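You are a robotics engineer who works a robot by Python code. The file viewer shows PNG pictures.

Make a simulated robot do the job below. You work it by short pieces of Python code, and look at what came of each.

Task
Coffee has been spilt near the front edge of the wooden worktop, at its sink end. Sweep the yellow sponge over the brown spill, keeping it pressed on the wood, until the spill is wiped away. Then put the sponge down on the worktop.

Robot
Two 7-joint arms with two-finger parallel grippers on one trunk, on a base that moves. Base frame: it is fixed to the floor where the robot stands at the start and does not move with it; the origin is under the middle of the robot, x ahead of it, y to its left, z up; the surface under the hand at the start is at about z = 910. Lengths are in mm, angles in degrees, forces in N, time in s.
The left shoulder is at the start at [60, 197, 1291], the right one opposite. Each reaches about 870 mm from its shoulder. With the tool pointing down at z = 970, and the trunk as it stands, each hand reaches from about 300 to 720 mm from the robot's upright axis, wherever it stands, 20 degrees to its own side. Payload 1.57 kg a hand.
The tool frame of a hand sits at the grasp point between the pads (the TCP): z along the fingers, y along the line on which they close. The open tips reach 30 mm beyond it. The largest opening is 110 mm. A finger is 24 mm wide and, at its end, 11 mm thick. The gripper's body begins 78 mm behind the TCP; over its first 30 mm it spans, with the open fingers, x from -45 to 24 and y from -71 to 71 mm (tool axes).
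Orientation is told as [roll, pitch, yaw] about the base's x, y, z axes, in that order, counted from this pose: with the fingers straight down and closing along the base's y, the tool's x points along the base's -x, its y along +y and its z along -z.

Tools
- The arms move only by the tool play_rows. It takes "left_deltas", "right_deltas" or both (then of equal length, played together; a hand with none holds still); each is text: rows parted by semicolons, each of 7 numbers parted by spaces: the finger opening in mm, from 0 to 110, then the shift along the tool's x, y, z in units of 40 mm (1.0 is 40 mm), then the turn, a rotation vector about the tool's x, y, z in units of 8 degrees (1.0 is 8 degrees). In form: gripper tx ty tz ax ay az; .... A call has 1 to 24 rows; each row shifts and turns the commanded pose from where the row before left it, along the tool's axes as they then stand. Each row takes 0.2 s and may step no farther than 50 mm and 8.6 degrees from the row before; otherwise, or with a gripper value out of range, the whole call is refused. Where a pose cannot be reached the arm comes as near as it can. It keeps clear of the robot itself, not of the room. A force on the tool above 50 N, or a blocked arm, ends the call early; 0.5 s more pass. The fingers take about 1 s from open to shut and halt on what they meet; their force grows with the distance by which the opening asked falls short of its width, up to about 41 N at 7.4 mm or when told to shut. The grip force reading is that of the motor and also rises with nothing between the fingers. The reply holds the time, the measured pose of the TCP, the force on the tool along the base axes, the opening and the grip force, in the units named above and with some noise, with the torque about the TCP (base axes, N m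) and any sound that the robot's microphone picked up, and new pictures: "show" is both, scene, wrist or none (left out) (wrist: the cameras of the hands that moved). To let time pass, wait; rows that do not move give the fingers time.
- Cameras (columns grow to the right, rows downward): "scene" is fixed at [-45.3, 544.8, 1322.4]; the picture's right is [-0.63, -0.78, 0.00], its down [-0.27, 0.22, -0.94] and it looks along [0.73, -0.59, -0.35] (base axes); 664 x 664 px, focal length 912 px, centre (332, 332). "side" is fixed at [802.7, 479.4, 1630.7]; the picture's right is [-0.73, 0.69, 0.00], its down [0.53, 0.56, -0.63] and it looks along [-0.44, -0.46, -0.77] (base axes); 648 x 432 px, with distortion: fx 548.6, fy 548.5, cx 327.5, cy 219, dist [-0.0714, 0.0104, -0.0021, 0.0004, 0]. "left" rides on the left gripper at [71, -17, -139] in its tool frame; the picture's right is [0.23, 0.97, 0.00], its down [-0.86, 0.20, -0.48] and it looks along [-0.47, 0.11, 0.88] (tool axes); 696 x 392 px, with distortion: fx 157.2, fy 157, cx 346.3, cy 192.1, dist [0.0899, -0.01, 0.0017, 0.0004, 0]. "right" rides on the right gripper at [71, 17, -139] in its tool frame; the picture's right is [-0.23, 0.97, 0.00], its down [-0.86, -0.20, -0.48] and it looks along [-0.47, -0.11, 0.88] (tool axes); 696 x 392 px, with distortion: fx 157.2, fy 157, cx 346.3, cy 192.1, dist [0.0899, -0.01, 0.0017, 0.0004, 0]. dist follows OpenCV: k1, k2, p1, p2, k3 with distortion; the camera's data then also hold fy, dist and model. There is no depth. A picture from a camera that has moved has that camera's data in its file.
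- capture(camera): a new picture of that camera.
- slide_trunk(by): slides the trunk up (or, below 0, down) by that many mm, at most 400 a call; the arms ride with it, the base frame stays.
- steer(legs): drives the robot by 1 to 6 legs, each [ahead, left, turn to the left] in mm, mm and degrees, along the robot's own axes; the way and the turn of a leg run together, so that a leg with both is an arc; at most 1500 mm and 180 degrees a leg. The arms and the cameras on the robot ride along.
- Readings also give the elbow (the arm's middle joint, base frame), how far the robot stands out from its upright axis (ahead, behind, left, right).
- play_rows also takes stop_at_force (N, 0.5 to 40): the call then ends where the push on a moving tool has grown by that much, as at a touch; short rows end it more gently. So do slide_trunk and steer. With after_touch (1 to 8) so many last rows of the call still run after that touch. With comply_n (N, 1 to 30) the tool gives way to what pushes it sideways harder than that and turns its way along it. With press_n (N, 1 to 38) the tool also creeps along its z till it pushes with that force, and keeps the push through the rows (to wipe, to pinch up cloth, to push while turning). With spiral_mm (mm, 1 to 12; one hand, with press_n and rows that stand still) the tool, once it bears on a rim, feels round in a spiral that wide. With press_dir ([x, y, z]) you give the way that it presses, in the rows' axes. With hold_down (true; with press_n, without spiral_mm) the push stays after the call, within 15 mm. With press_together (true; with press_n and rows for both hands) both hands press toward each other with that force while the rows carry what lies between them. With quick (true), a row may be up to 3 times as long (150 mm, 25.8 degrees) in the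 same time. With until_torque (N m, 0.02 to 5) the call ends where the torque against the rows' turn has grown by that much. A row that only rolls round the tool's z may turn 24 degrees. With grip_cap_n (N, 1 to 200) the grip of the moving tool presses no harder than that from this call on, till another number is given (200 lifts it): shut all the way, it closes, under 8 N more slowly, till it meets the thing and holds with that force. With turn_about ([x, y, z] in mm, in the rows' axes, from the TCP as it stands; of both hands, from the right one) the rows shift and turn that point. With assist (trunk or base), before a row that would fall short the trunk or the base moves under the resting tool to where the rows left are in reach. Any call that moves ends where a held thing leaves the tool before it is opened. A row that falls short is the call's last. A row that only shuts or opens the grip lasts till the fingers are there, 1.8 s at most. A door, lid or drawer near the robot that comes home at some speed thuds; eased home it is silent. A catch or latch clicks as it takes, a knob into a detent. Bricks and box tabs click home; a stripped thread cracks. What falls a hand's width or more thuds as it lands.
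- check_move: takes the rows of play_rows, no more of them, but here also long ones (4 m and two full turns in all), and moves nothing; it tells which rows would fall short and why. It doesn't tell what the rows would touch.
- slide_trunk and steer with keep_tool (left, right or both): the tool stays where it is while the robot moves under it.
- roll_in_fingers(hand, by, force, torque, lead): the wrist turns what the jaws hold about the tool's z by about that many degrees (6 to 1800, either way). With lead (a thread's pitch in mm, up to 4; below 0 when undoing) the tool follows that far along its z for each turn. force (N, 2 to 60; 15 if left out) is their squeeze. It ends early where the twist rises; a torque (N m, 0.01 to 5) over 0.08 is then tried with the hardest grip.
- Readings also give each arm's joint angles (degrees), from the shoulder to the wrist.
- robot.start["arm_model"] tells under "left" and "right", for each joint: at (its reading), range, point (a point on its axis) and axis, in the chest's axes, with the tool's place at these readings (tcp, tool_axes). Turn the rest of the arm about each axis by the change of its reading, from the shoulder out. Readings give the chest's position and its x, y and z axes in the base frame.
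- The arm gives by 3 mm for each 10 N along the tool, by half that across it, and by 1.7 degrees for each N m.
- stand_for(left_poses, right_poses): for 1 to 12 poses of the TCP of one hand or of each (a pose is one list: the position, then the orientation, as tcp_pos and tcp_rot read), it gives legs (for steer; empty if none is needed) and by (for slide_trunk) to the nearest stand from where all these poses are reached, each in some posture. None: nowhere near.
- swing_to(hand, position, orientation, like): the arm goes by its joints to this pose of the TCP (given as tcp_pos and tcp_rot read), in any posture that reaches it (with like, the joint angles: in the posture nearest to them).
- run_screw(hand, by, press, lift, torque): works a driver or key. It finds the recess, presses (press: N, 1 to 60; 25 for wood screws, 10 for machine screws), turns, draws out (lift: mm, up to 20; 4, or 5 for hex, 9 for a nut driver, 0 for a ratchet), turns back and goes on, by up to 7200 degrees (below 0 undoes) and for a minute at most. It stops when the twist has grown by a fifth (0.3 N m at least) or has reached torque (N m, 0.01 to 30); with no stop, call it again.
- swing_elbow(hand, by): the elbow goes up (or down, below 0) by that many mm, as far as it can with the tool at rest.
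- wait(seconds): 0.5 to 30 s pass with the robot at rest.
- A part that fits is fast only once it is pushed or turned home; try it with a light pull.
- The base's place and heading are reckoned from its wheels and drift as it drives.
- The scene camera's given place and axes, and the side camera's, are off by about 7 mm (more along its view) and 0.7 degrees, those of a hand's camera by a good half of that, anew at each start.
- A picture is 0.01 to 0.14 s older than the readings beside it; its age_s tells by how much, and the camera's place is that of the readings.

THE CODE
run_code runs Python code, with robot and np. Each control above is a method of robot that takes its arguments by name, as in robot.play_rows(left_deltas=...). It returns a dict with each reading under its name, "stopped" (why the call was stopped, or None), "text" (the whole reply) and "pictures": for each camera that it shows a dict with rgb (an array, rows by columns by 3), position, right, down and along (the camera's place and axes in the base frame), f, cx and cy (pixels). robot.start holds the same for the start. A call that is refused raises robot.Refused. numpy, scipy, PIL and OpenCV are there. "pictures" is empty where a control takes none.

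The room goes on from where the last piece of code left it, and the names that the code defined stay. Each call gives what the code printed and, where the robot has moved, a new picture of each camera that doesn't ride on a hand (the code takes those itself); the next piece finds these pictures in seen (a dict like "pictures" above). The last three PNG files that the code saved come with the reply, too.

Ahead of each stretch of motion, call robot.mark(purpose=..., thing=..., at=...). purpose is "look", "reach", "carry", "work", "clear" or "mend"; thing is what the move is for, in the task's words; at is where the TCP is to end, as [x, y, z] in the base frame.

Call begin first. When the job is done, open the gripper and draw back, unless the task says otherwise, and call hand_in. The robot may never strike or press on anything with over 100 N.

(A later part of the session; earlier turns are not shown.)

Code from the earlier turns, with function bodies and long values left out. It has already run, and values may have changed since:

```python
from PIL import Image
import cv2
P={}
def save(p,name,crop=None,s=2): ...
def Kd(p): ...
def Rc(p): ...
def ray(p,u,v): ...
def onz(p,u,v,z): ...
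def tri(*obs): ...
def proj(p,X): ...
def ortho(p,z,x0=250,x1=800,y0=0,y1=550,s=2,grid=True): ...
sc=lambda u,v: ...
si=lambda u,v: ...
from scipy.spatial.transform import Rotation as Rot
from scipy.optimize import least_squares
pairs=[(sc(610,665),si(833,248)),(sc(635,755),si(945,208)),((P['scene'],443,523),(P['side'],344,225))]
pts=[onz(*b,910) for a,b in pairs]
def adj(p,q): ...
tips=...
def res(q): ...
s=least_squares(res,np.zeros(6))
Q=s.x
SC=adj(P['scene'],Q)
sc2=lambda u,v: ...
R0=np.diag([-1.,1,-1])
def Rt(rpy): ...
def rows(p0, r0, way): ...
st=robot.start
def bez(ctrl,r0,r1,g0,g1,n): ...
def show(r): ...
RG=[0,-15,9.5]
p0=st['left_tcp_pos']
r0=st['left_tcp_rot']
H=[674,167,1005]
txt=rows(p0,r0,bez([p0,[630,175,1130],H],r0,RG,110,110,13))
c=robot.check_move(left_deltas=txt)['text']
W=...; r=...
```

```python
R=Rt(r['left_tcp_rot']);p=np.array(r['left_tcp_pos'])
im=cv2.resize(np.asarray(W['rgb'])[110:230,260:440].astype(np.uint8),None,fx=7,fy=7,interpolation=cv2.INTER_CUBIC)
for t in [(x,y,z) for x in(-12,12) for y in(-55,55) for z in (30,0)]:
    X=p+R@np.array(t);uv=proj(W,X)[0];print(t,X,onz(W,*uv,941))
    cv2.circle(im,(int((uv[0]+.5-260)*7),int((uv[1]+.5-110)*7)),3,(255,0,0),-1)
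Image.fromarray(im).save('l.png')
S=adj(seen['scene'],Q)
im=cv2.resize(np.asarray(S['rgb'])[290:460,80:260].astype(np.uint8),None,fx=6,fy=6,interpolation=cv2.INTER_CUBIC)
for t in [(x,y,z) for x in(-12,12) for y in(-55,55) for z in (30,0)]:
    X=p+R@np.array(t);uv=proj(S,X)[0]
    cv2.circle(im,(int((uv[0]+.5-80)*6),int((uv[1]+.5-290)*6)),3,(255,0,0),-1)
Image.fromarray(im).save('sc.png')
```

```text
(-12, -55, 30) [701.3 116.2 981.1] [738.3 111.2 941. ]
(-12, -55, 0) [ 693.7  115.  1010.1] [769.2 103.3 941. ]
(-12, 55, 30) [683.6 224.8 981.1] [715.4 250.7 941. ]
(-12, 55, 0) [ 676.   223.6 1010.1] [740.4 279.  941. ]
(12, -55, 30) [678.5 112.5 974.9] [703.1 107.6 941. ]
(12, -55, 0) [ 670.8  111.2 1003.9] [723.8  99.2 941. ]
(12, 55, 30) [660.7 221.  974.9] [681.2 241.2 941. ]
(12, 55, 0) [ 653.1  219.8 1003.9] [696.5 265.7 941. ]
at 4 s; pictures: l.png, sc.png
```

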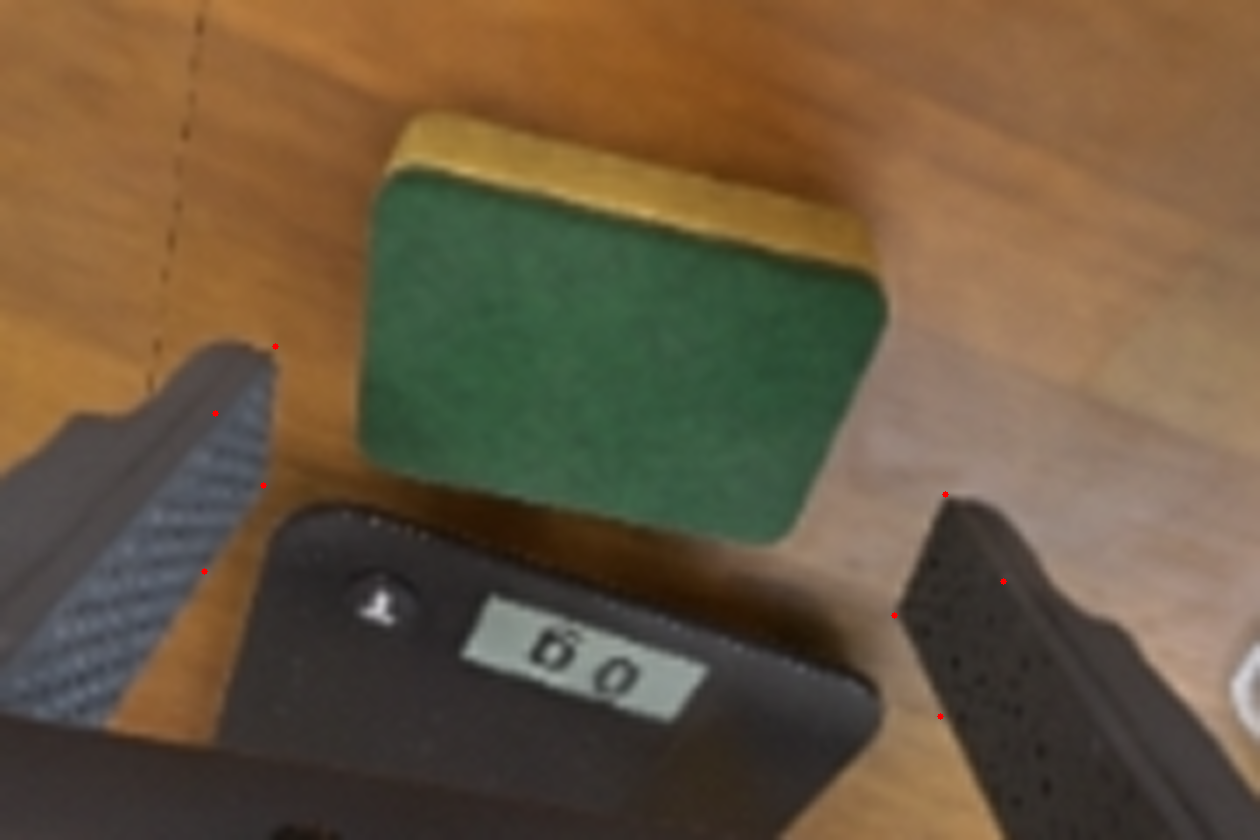

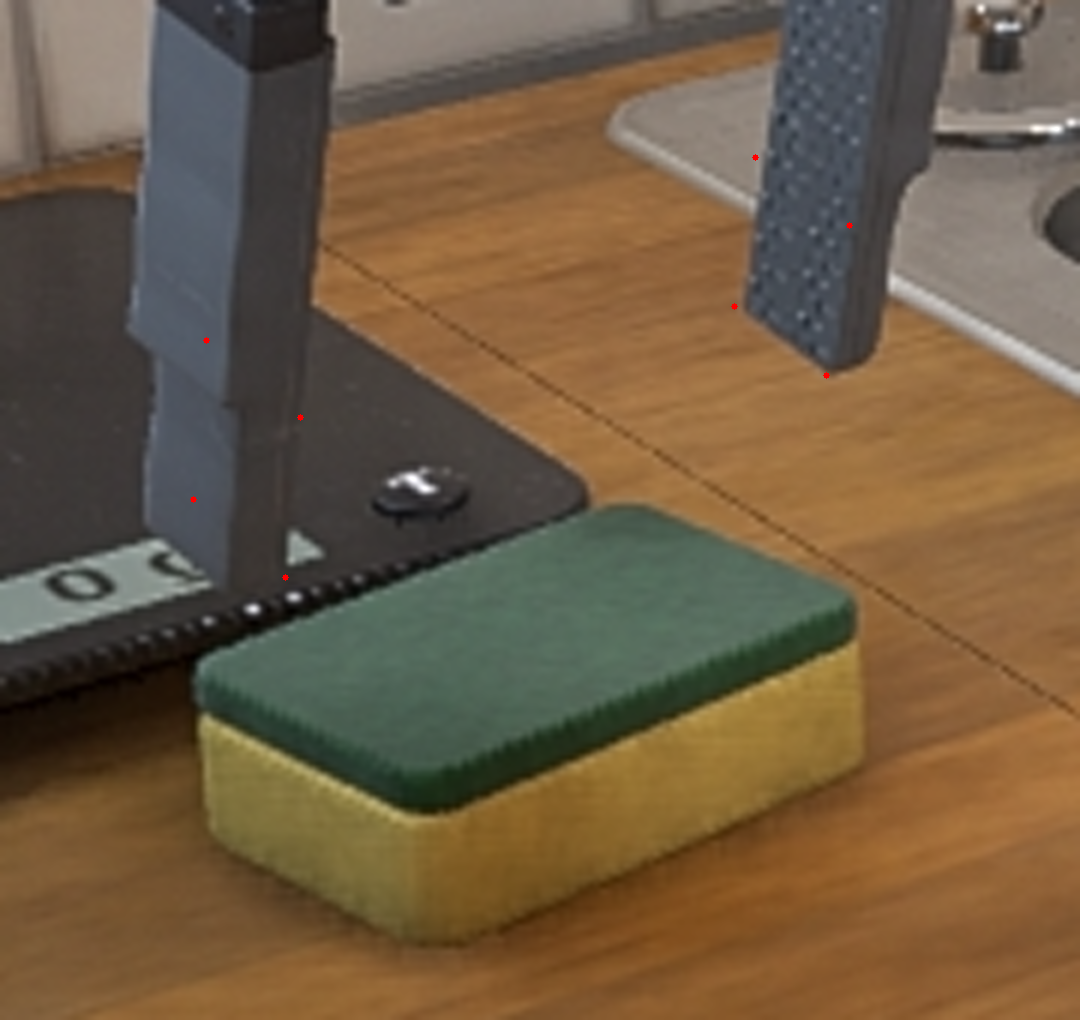

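```python
G=[679,167.3,951.5]
robot.mark(purpose='reach',thing='yellow sponge',at=G)
p0=r['left_tcp_pos'];r0=r['left_tcp_rot']
way=bez([p0,G],r0,RG,110,110,7)+[(G,RG,110),(G,RG,0)]
r=robot.play_rows(left_deltas=rows(p0,r0,way),grip_cap_n=18,show='wrist');show(r);print(r['text'])
W=r['pictures']['left'];save(W,'l.png',(230,90,470,260),5)
save(robot.capture(camera='scene')['pictures']['scene'],'sc.png',(80,300,260,470),6)
```

```text
stopped
 None
 clock=10.2
 left_tcp_pos=[678.1, 166.6, 952.8]
 left_tcp_rot=[0.1, -15.0, 9.8]
 left_wrist_force=[-0.2, -0.6, 3.5]
 left_ft_torque=[0.0, -0.01, 0.03]
 left_finger_gap=52.5
 left_grip_force=10.8
 left_joint angles=[-6.1, 68.7, -3.3, 63.6, -1.6, 33.0, 16.2]
 chest position=[2.0, 0.8, 1290.5]
clock: 10.2
left_tcp_pos: [678.1, 166.6, 952.8]
left_tcp_rot: [0.1, -15.0, 9.8]
left_wrist_force: [-0.2, -0.6, 3.5]
left_mean force: [-0.09, 0.02, 1.71]
left_ft_torque: [0.0, -0.01, 0.03]
left_finger_gap: 52.5
left_grip_force: 10.8
left_joint angles: [-6.1, 68.7, -3.3, 63.6, -1.6, 33.0, 16.2]
left_elbow: [359.3, 167.0, 1371.9]
right_tcp_pos: [381.1, -14.9, 1181.8]
right_tcp_rot: [-0.1, 0.1, 0.1]
right_wrist_force: [-0.1, -0.2, 0.1]
right_mean force: [-0.12, -0.02, -0.03]
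right_ft_torque: [0.0, 0.01, 0.01]
right_finger_gap: 109.8
right_grip_force: 0.1
right_joint angles: [-20.5, 12.3, 10.5, 115.3, -2.9, 52.6, 32.5]
right_elbow: [152.5, -154.6, 1587.8]
left joints allow a turn about the tool's z of: [220.0, -180.0]
trunk travel left (down, up): [-786.0, 204.0]
robot x, y, heading: [3.7, -2.5, 0.1]
stands out: [703.0, 289.0, 271.0, 283.0]
chest position: [2.0, 0.8, 1290.5]
chest axes: [[1.0, 0.0, -0.0019], [0.0, 1.0, -0.0002], [0.0019, 0.0002, 1.0]]
at 10 s; pictures: scene, side, l.png, sc.png
```

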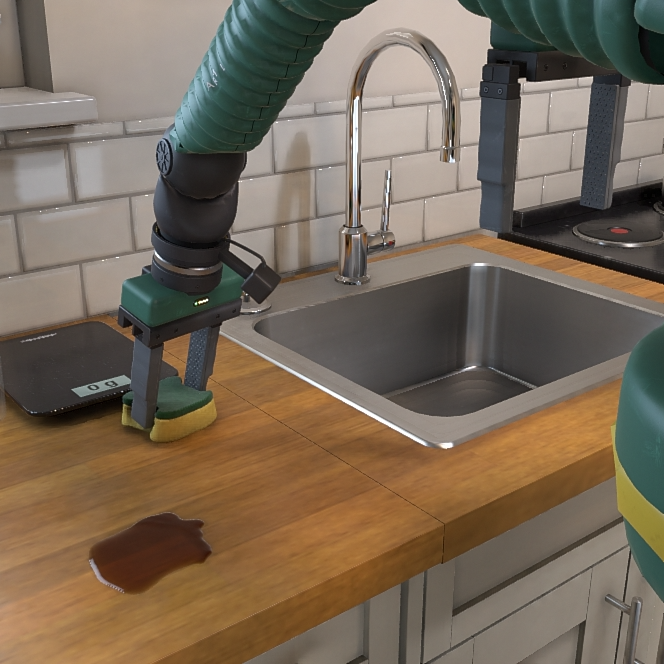

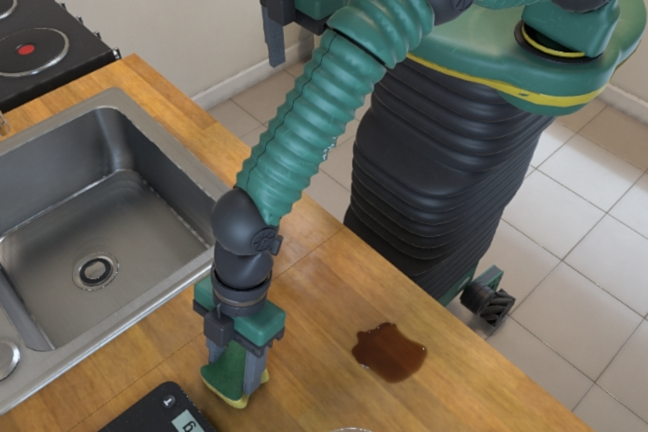

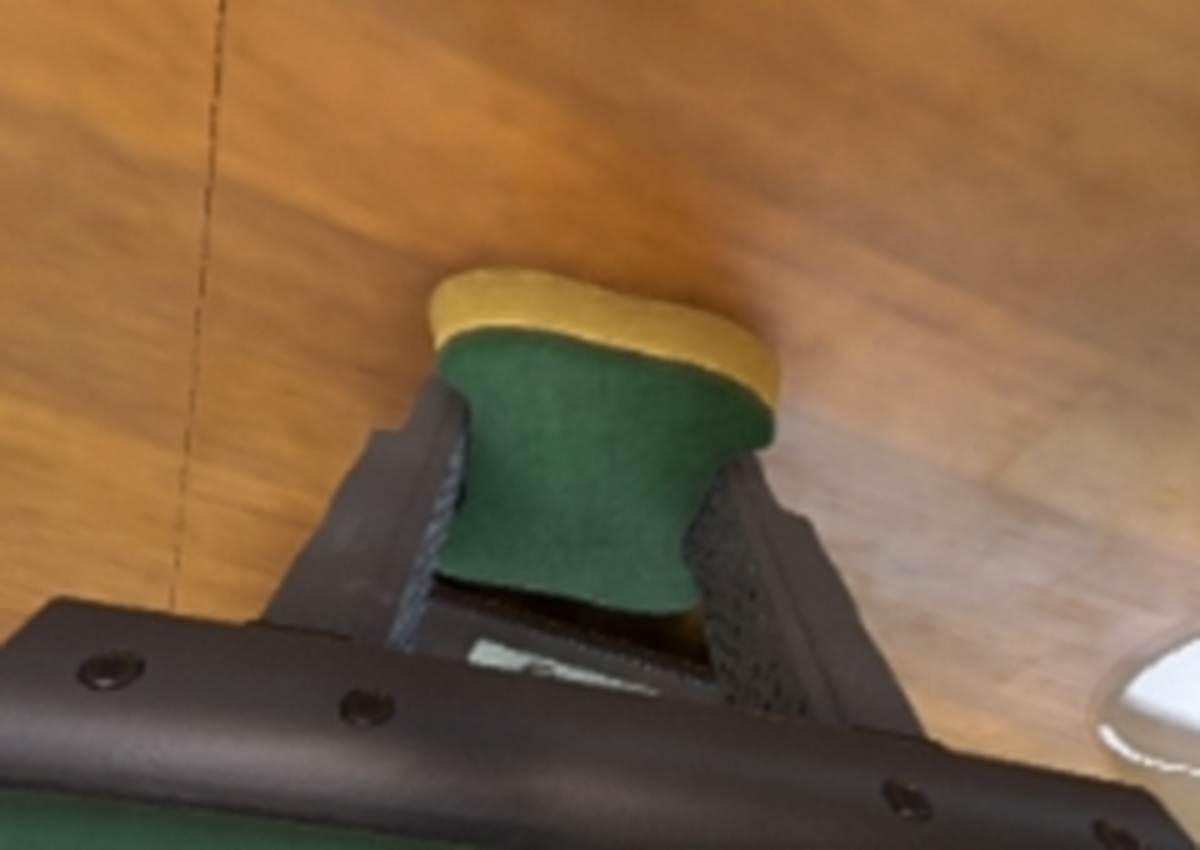

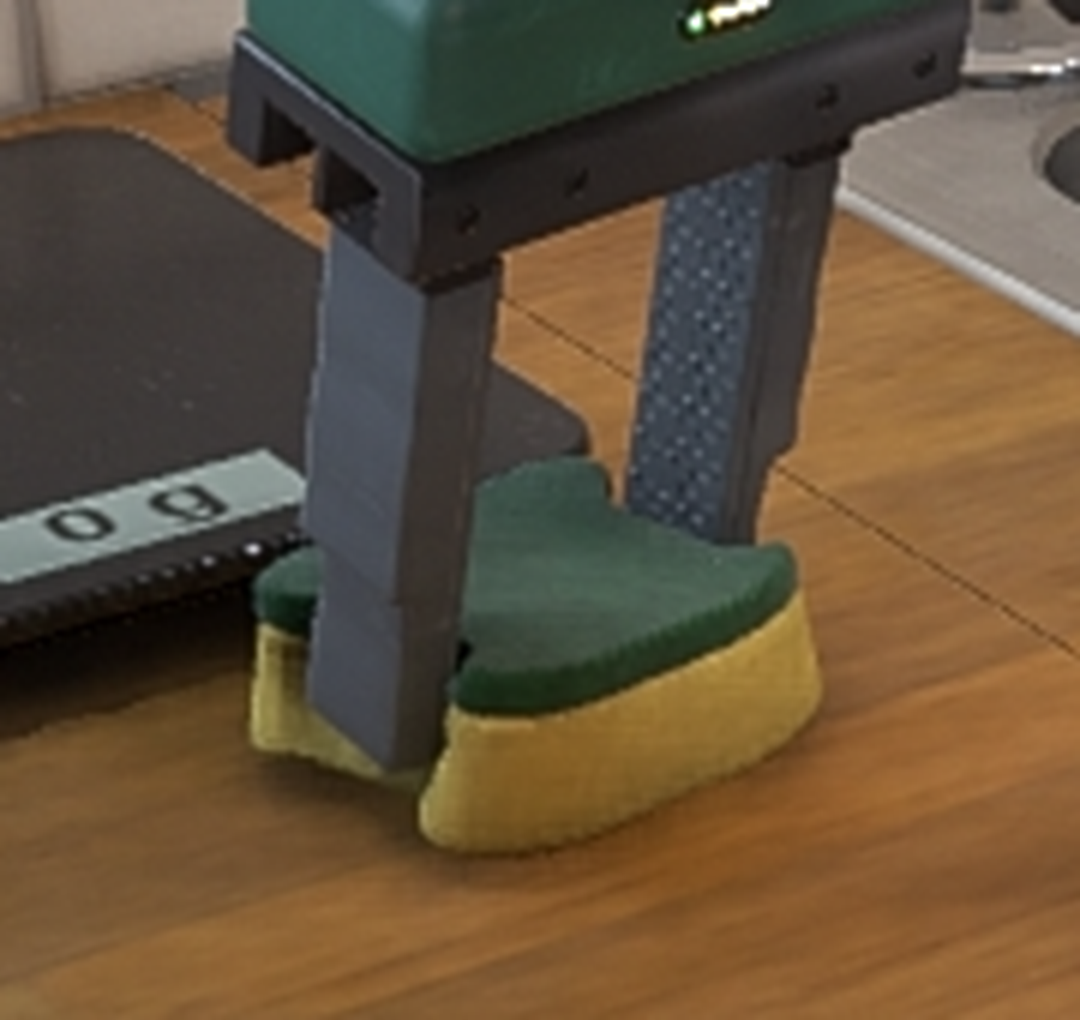

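```python
print(robot.capture(camera='left')['text'])
RW=[0,-15,0];GR=50
A=[518,180,954]
robot.mark(purpose='carry',thing='yellow sponge',at=A)
p0=np.array(r['left_tcp_pos']);r0=r['left_tcp_rot']
way=bez([p0,p0+[-5,0,50],np.array(A)+[5,0,50],A],r0,RW,GR,GR,12)
r=robot.play_rows(left_deltas=rows(p0,r0,way),show='wrist');show(r)
W=r['pictures']['left'];save(W,'l.png',(200,60,560,260),4)
save(robot.capture(camera='scene')['pictures']['scene'],'sc.png',(60,400,360,620),4)
```

```text
taken
stopped
 None
 clock=12.9
 left_tcp_pos=[521.5, 179.9, 957.4]
 left_tcp_rot=[-0.1, -15.7, -0.4]
 left_wrist_force=[5.0, -0.5, 9.5]
 left_ft_torque=[0.0, -0.21, 0.0]
 left_finger_gap=52.2
 left_grip_force=9.7
 left_joint angles=[-2.5, 48.2, -0.2, 112.1, -5.3, 3.8, 7.3]
 chest position=[1.8, 0.3, 1290.6]
at 14 s; pictures: scene, side, l.png, sc.png
```

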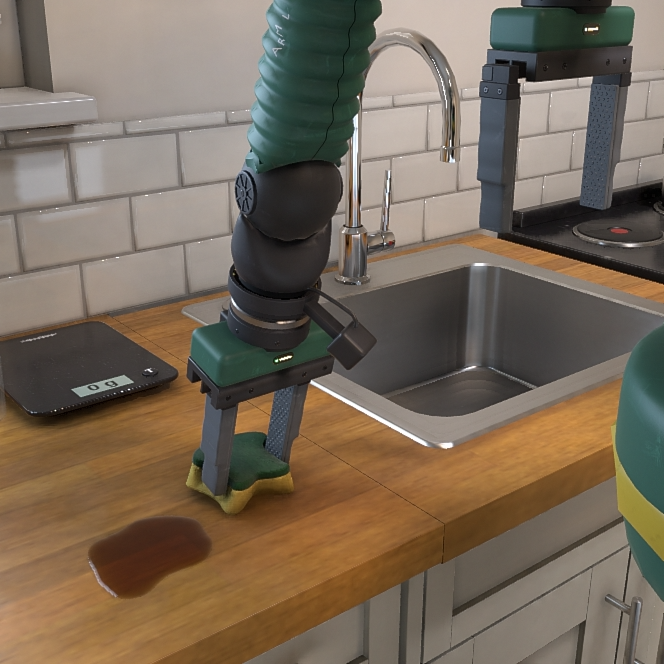

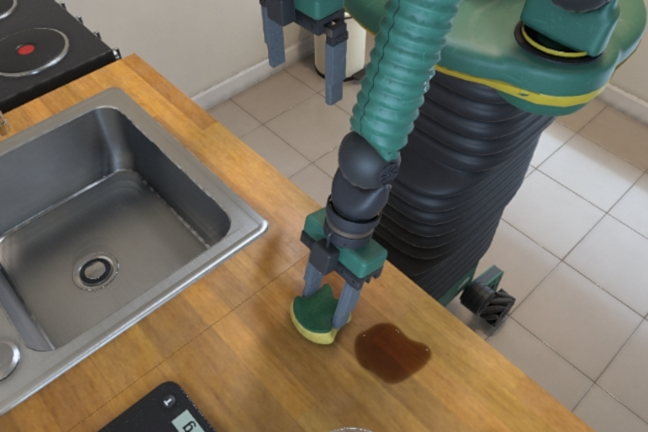

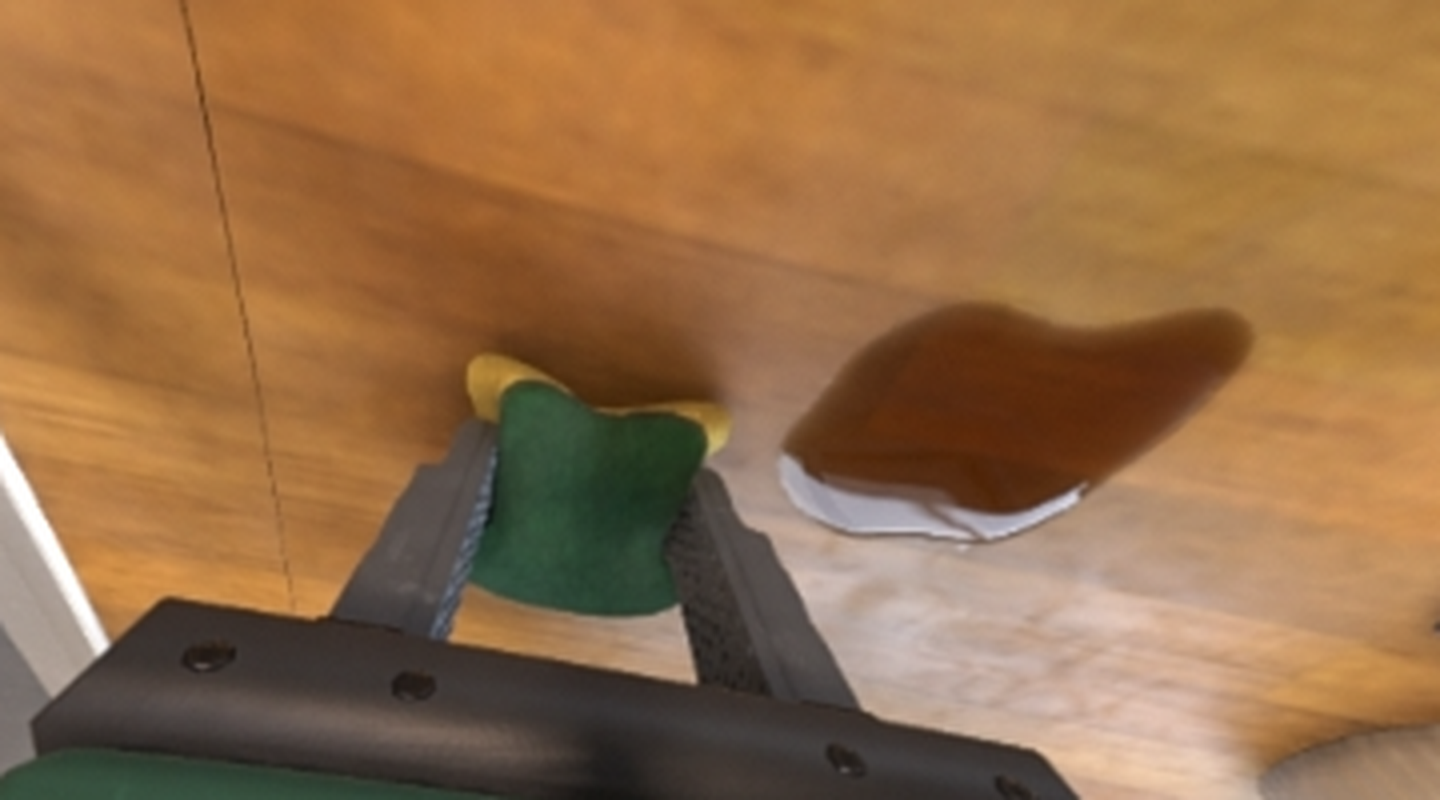

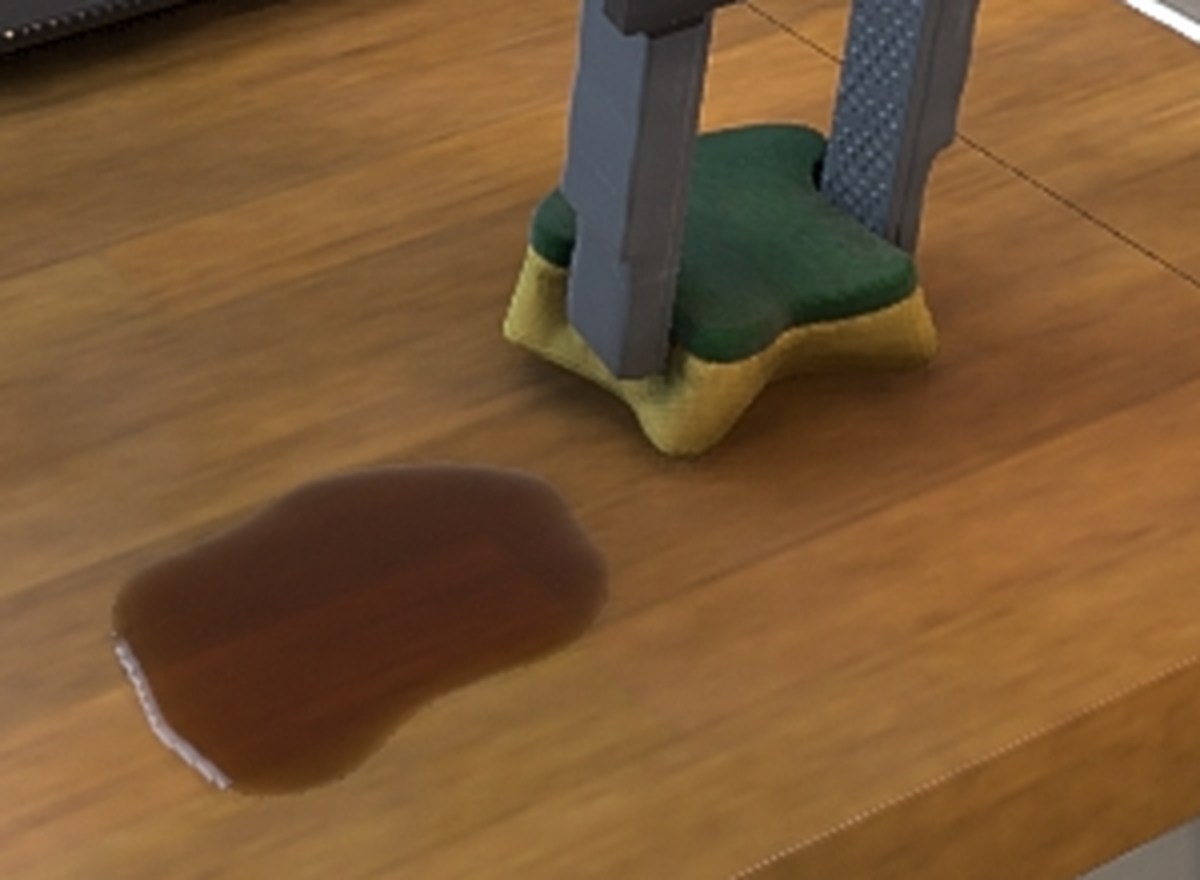

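```python
PD=list(Rt(RW).T@np.array([0,0,-1.]))
def poly(pts,n,ease=2):
    pts=np.array(pts,float);L=np.r_[0,np.cumsum(np.linalg.norm(np.diff(pts,axis=0),axis=1))]
    w=np.ones(n)
    for i in range(ease): w[i]=w[-1-i]=(i+1)/(ease+1)
    s=np.cumsum(w)/w.sum()*L[-1]
    return [np.array([np.interp(v,L,pts[:,k]) for k in range(3)]) for v in s]
def look(r):
    global W,S,D
    W=r['pictures']['left'];S=adj(robot.capture(camera='scene')['pictures']['scene'],Q);D=robot.capture(camera='side')['pictures']['side']
    save(W,'l.png',(100,20,560,260),3)
    save(S,'sc.png',(0,420,340,664),4)
    Image.fromarray(np.hstack([ortho(p,910,380,620,130,430,s=2) for p in(S,D,W)])).save('o1.png')
def wipe(pts,n,f=7):
    global r
    p0=np.array(r['left_tcp_pos']);z=p0[2]
    path=poly([p0]+[[x,y,z] for x,y in pts],n)
    txt=rows(p0,RW,[(q,RW,GR) for q in path])
    c=robot.check_move(left_deltas=txt)['text'];print(c)
    if 'every row' not in c: return
    robot.mark(purpose='work',thing='brown spill',at=[float(v) for v in path[-1]])
    r=robot.play_rows(left_deltas=txt,press_n=f,press_dir=PD,show='wrist');show(r)
wipe([(517,215),(517,352)],24)
look(r)
```

```text
every row is in reach
stopped
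 None
 clock=19.3
 left_tcp_pos=[513.4, 349.2, 949.7]
 left_tcp_rot=[-0.5, -15.2, -0.3]
 left_wrist_force=[-0.8, -3.9, 7.2]
 left_ft_torque=[-0.26, -0.03, -0.02]
 left_finger_gap=52.6
 left_grip_force=10.1
 left_joint angles=[31.5, 52.2, 12.0, 105.6, -15.5, 9.5, -10.6]
 chest position=[0.9, -0.8, 1291.0]
at 19 s; pictures: scene, side, l.png, sc.png, o1.png
```

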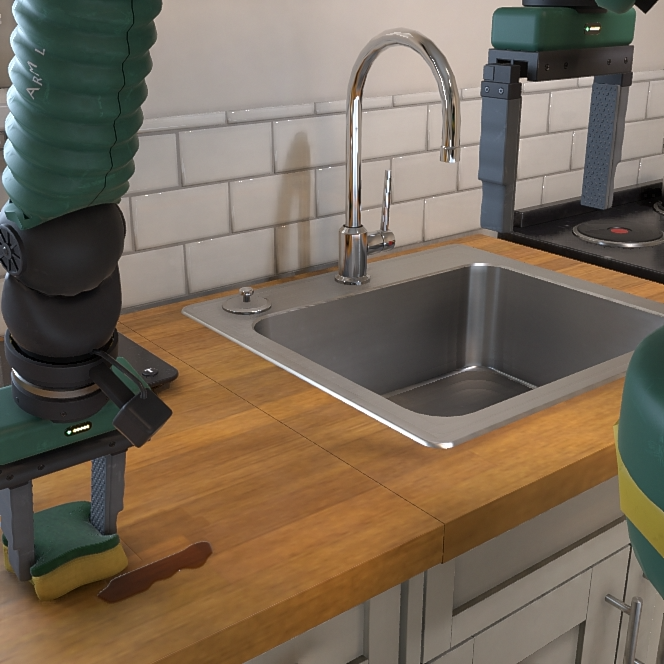

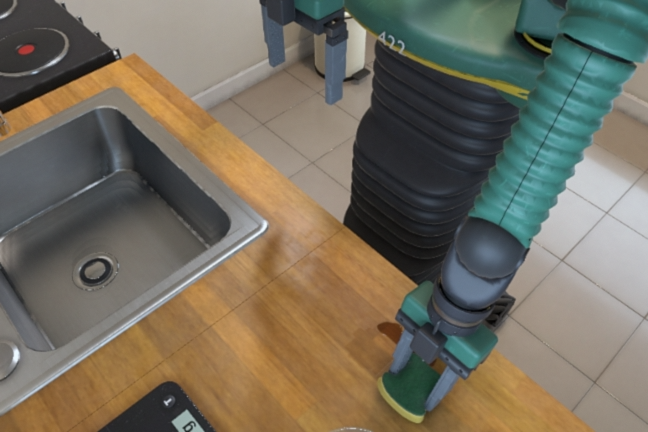

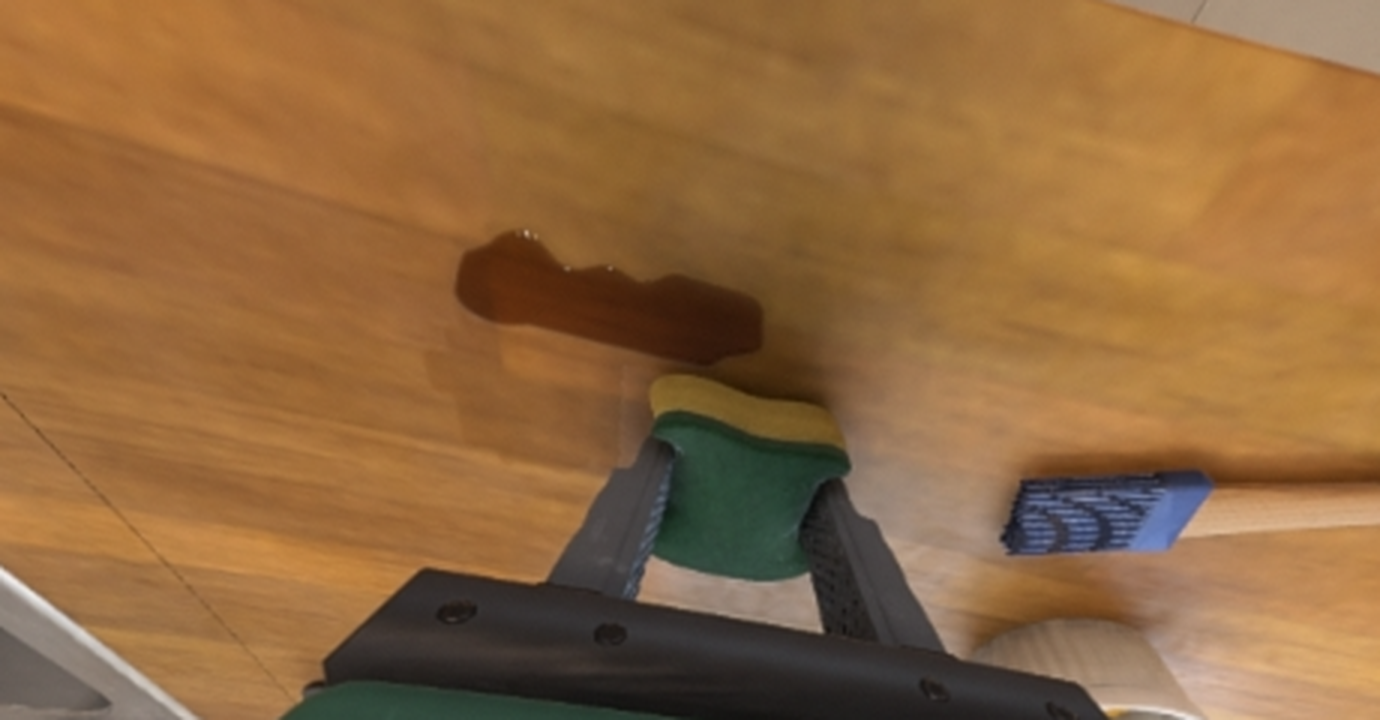

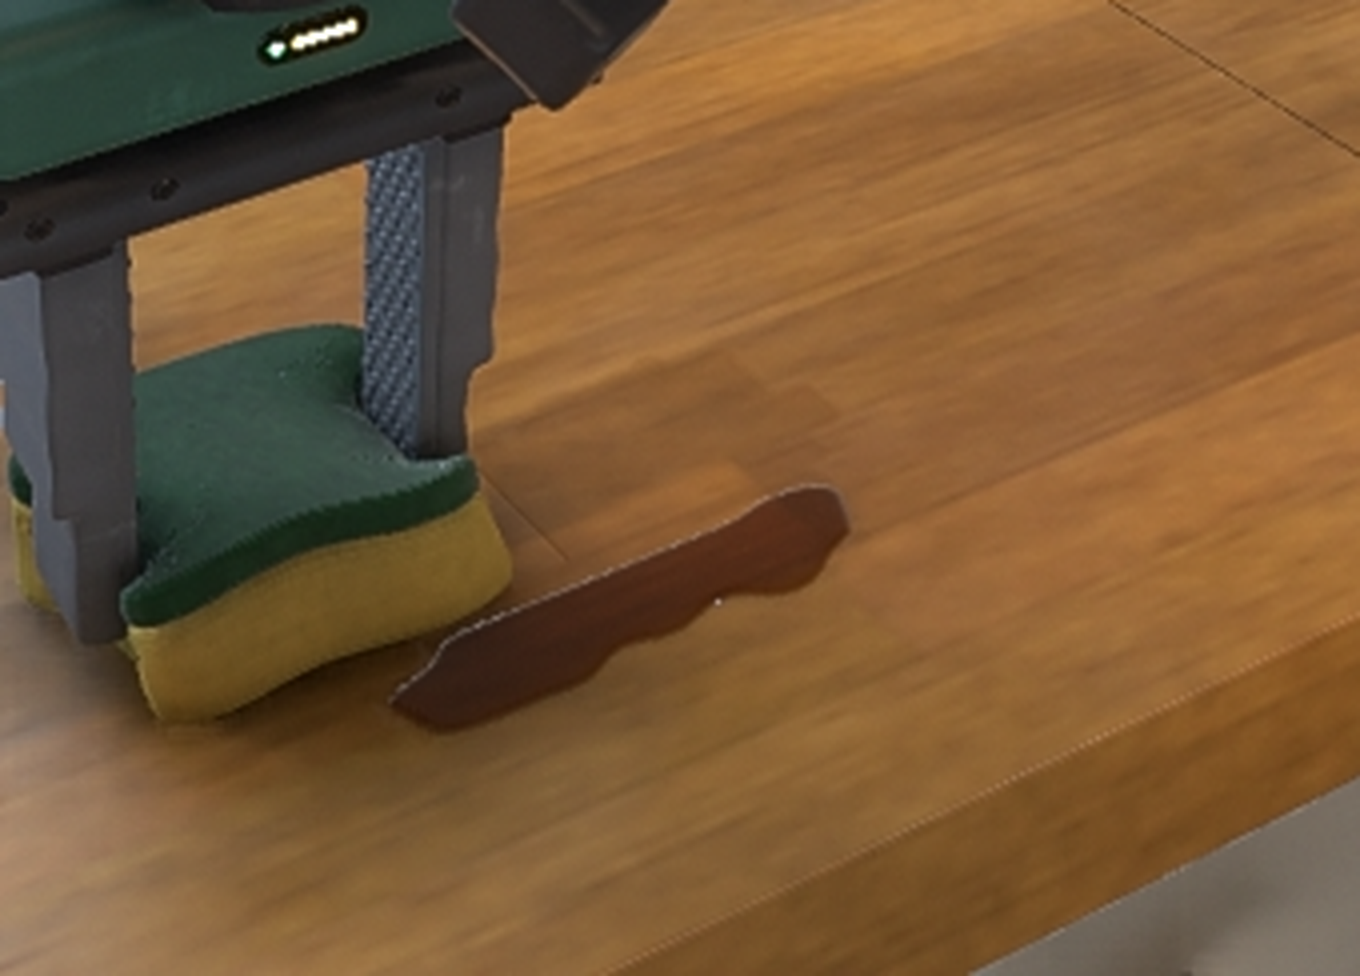

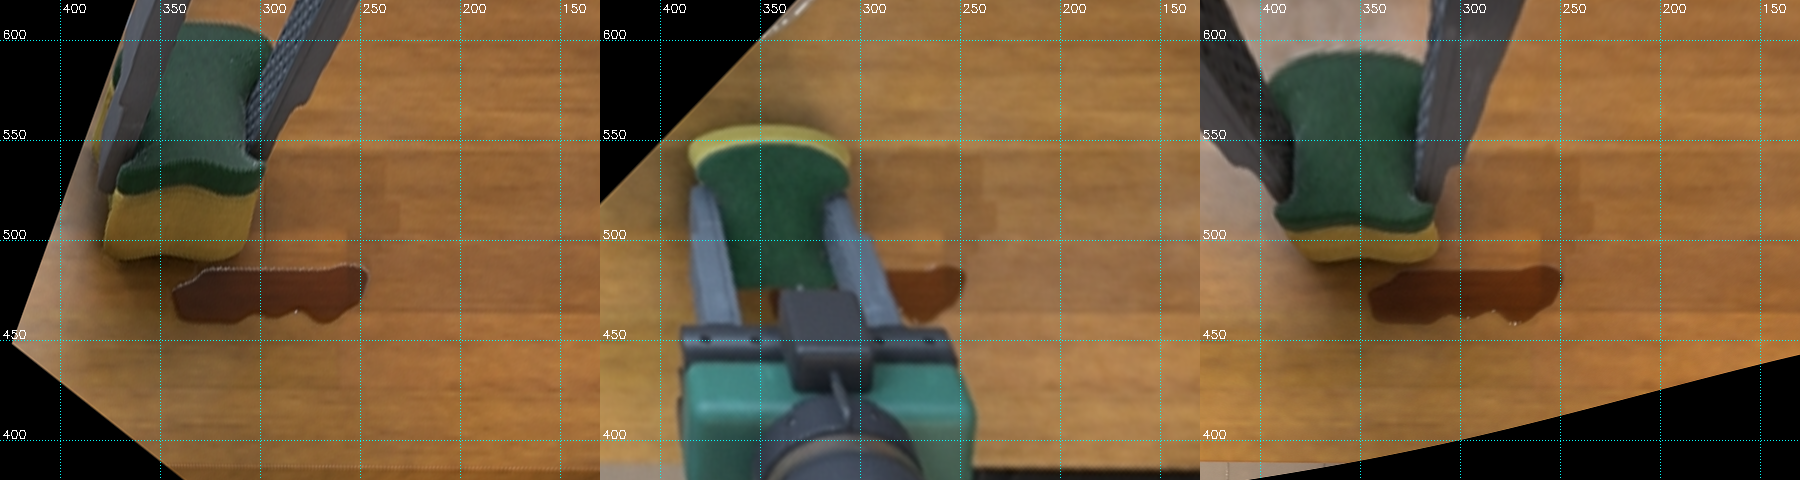

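```python
wipe([(505,362),(490,368),(474,363),(465,348),(464,320),(464,205)],24)
look(r)
```

```text
every row is in reach
stopped
 None
 clock=24.5
 left_tcp_pos=[462.7, 210.4, 942.1]
 left_tcp_rot=[0.0, -15.0, -0.2]
 left_wrist_force=[-2.1, 5.7, 10.4]
 left_ft_torque=[0.05, 0.09, 0.01]
 left_finger_gap=51.0
 left_grip_force=3.6
 left_joint angles=[2.3, 47.0, 0.4, 123.0, -2.1, -5.1, -0.3]
 chest position=[1.0, 2.1, 1290.7]
at 25 s; pictures: scene, side, l.png, sc.png, o1.png
```

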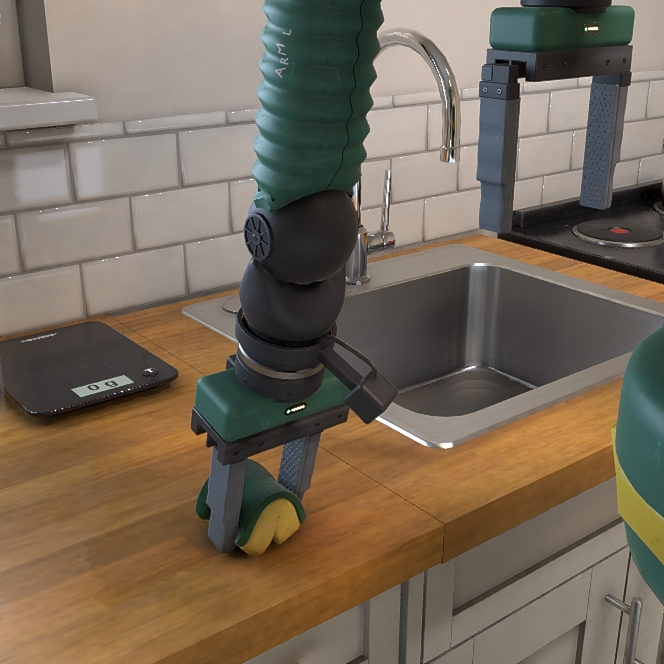

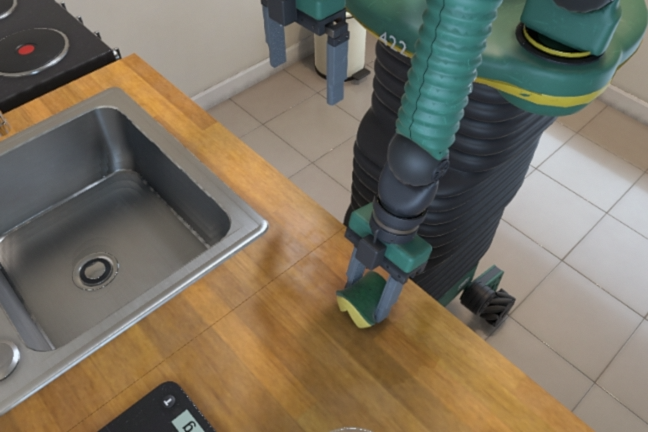

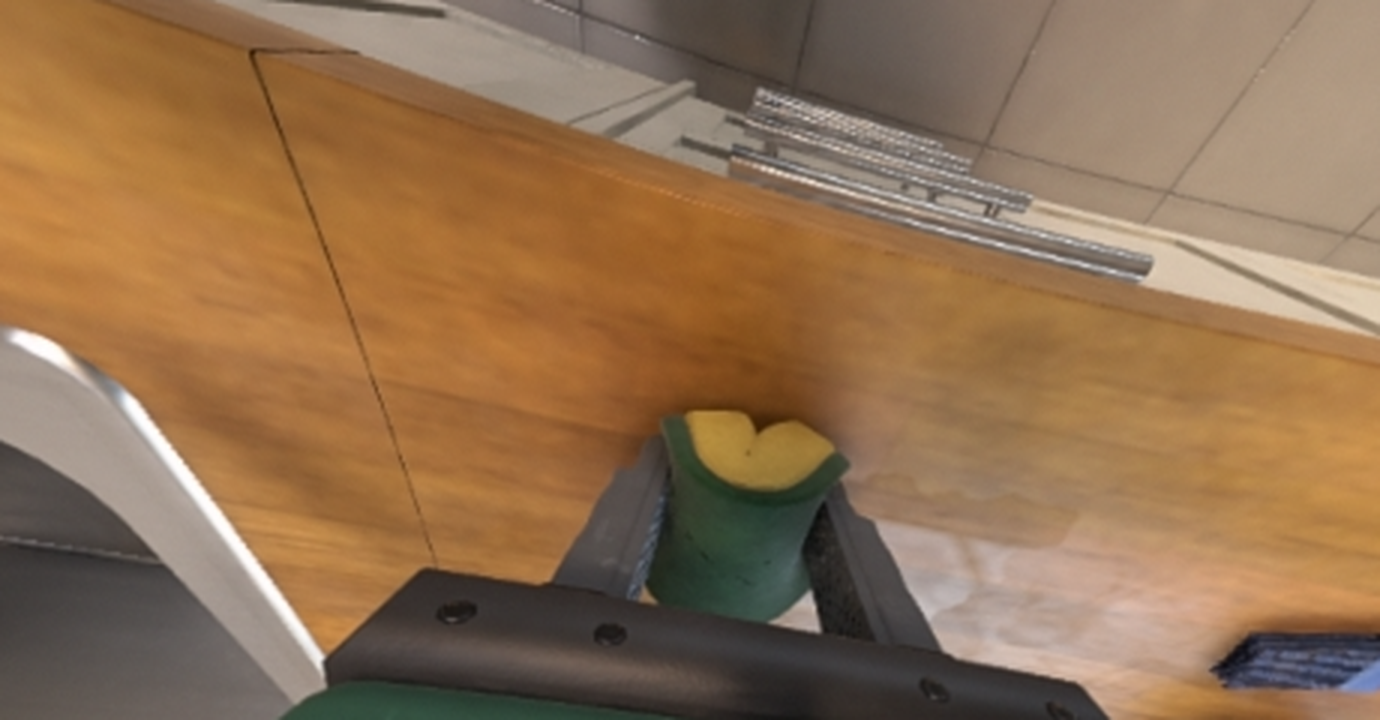

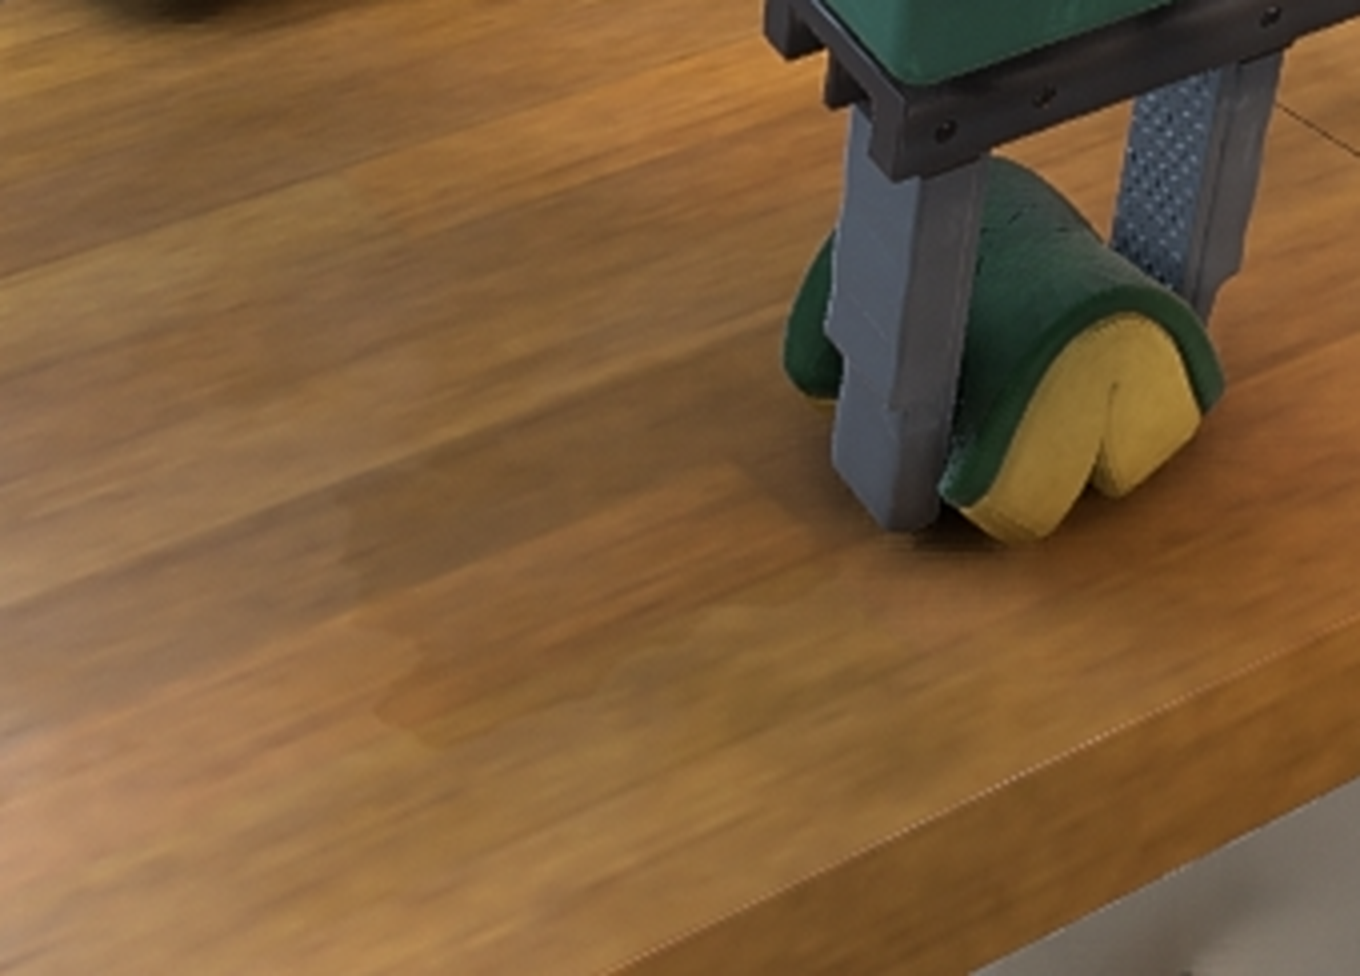

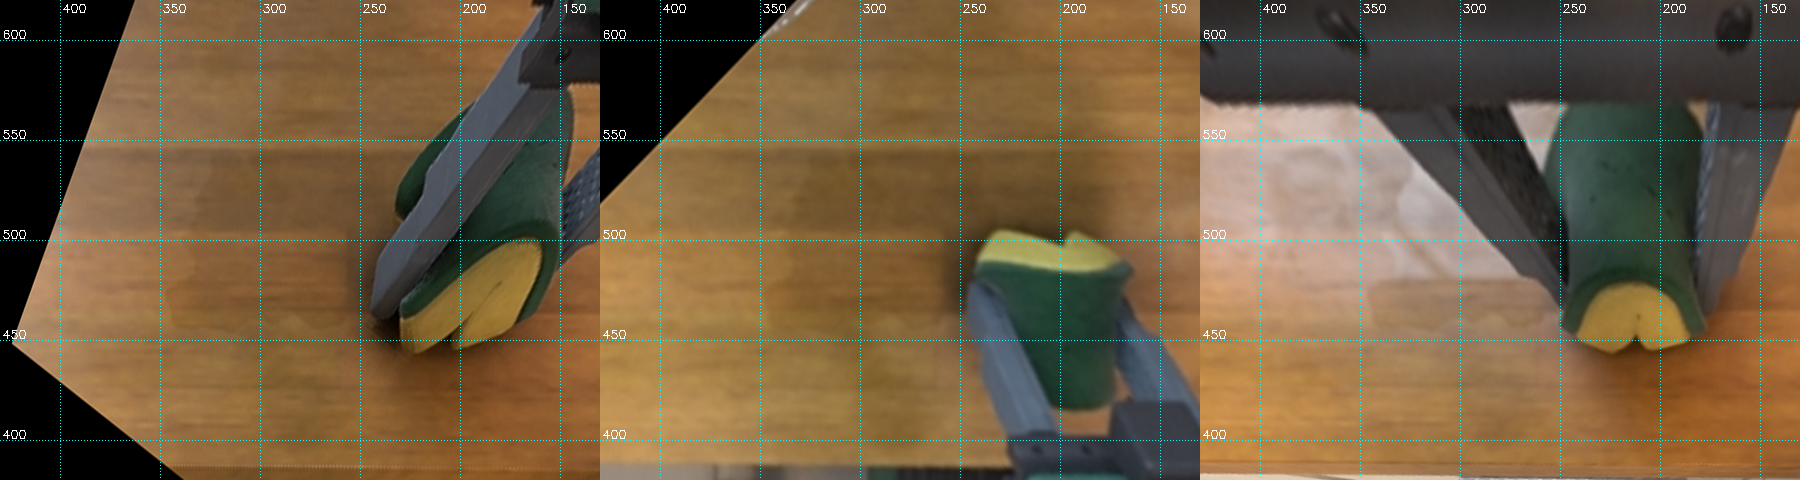

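```python
def avg(c,n=8):
    ps=[robot.capture(camera=c)['pictures'][c] for _ in range(n)]
    p=dict(ps[-1]);p['rgbf']=np.mean([np.asarray(q['rgb'],float) for q in ps],0);p['rgb']=np.round(p['rgbf']).astype(np.uint8)
    return adj(p,Q) if c=='scene' else p
S2=avg('scene');D2=avg('side');R2=avg('right');W2=avg('left')
def enh(p,g=4):
    o=ortho(p,910,420,580,200,400,s=3,grid=False).astype(float)
    m=np.median(o.reshape(-1,3),0)
    return np.clip(128+(o-m)*g,0,255).astype(np.uint8)
Image.fromarray(np.vstack([np.hstack([enh(S2),enh(D2),enh(R2)]),np.hstack([enh(SC),enh(P['side']),enh(P['right'])])])).save('o1.png')
def patch(p,x0,x1,y0,y1): return ortho(p,910,x0,x1,y0,y1,s=2,grid=False).reshape(-1,3).mean(0)
with np.printoptions(precision=3):
  for nm,p in(('scene',S2),('side',D2)):
    print(nm,patch(p,462,478,332,340)/patch(p,462,478,350,358),patch(p,505,525,318,326)/patch(p,505,525,338,346))
  print(patch(SC,505,525,300,315)/patch(SC,505,525,338,346))
```

```text
scene [0.886 0.84  0.746] [0.886 0.867 0.806]
side [0.864 0.825 0.748] [0.878 0.856 0.811]
[0.5   0.355 0.325]
at 25 s; pictures: o1.png
```

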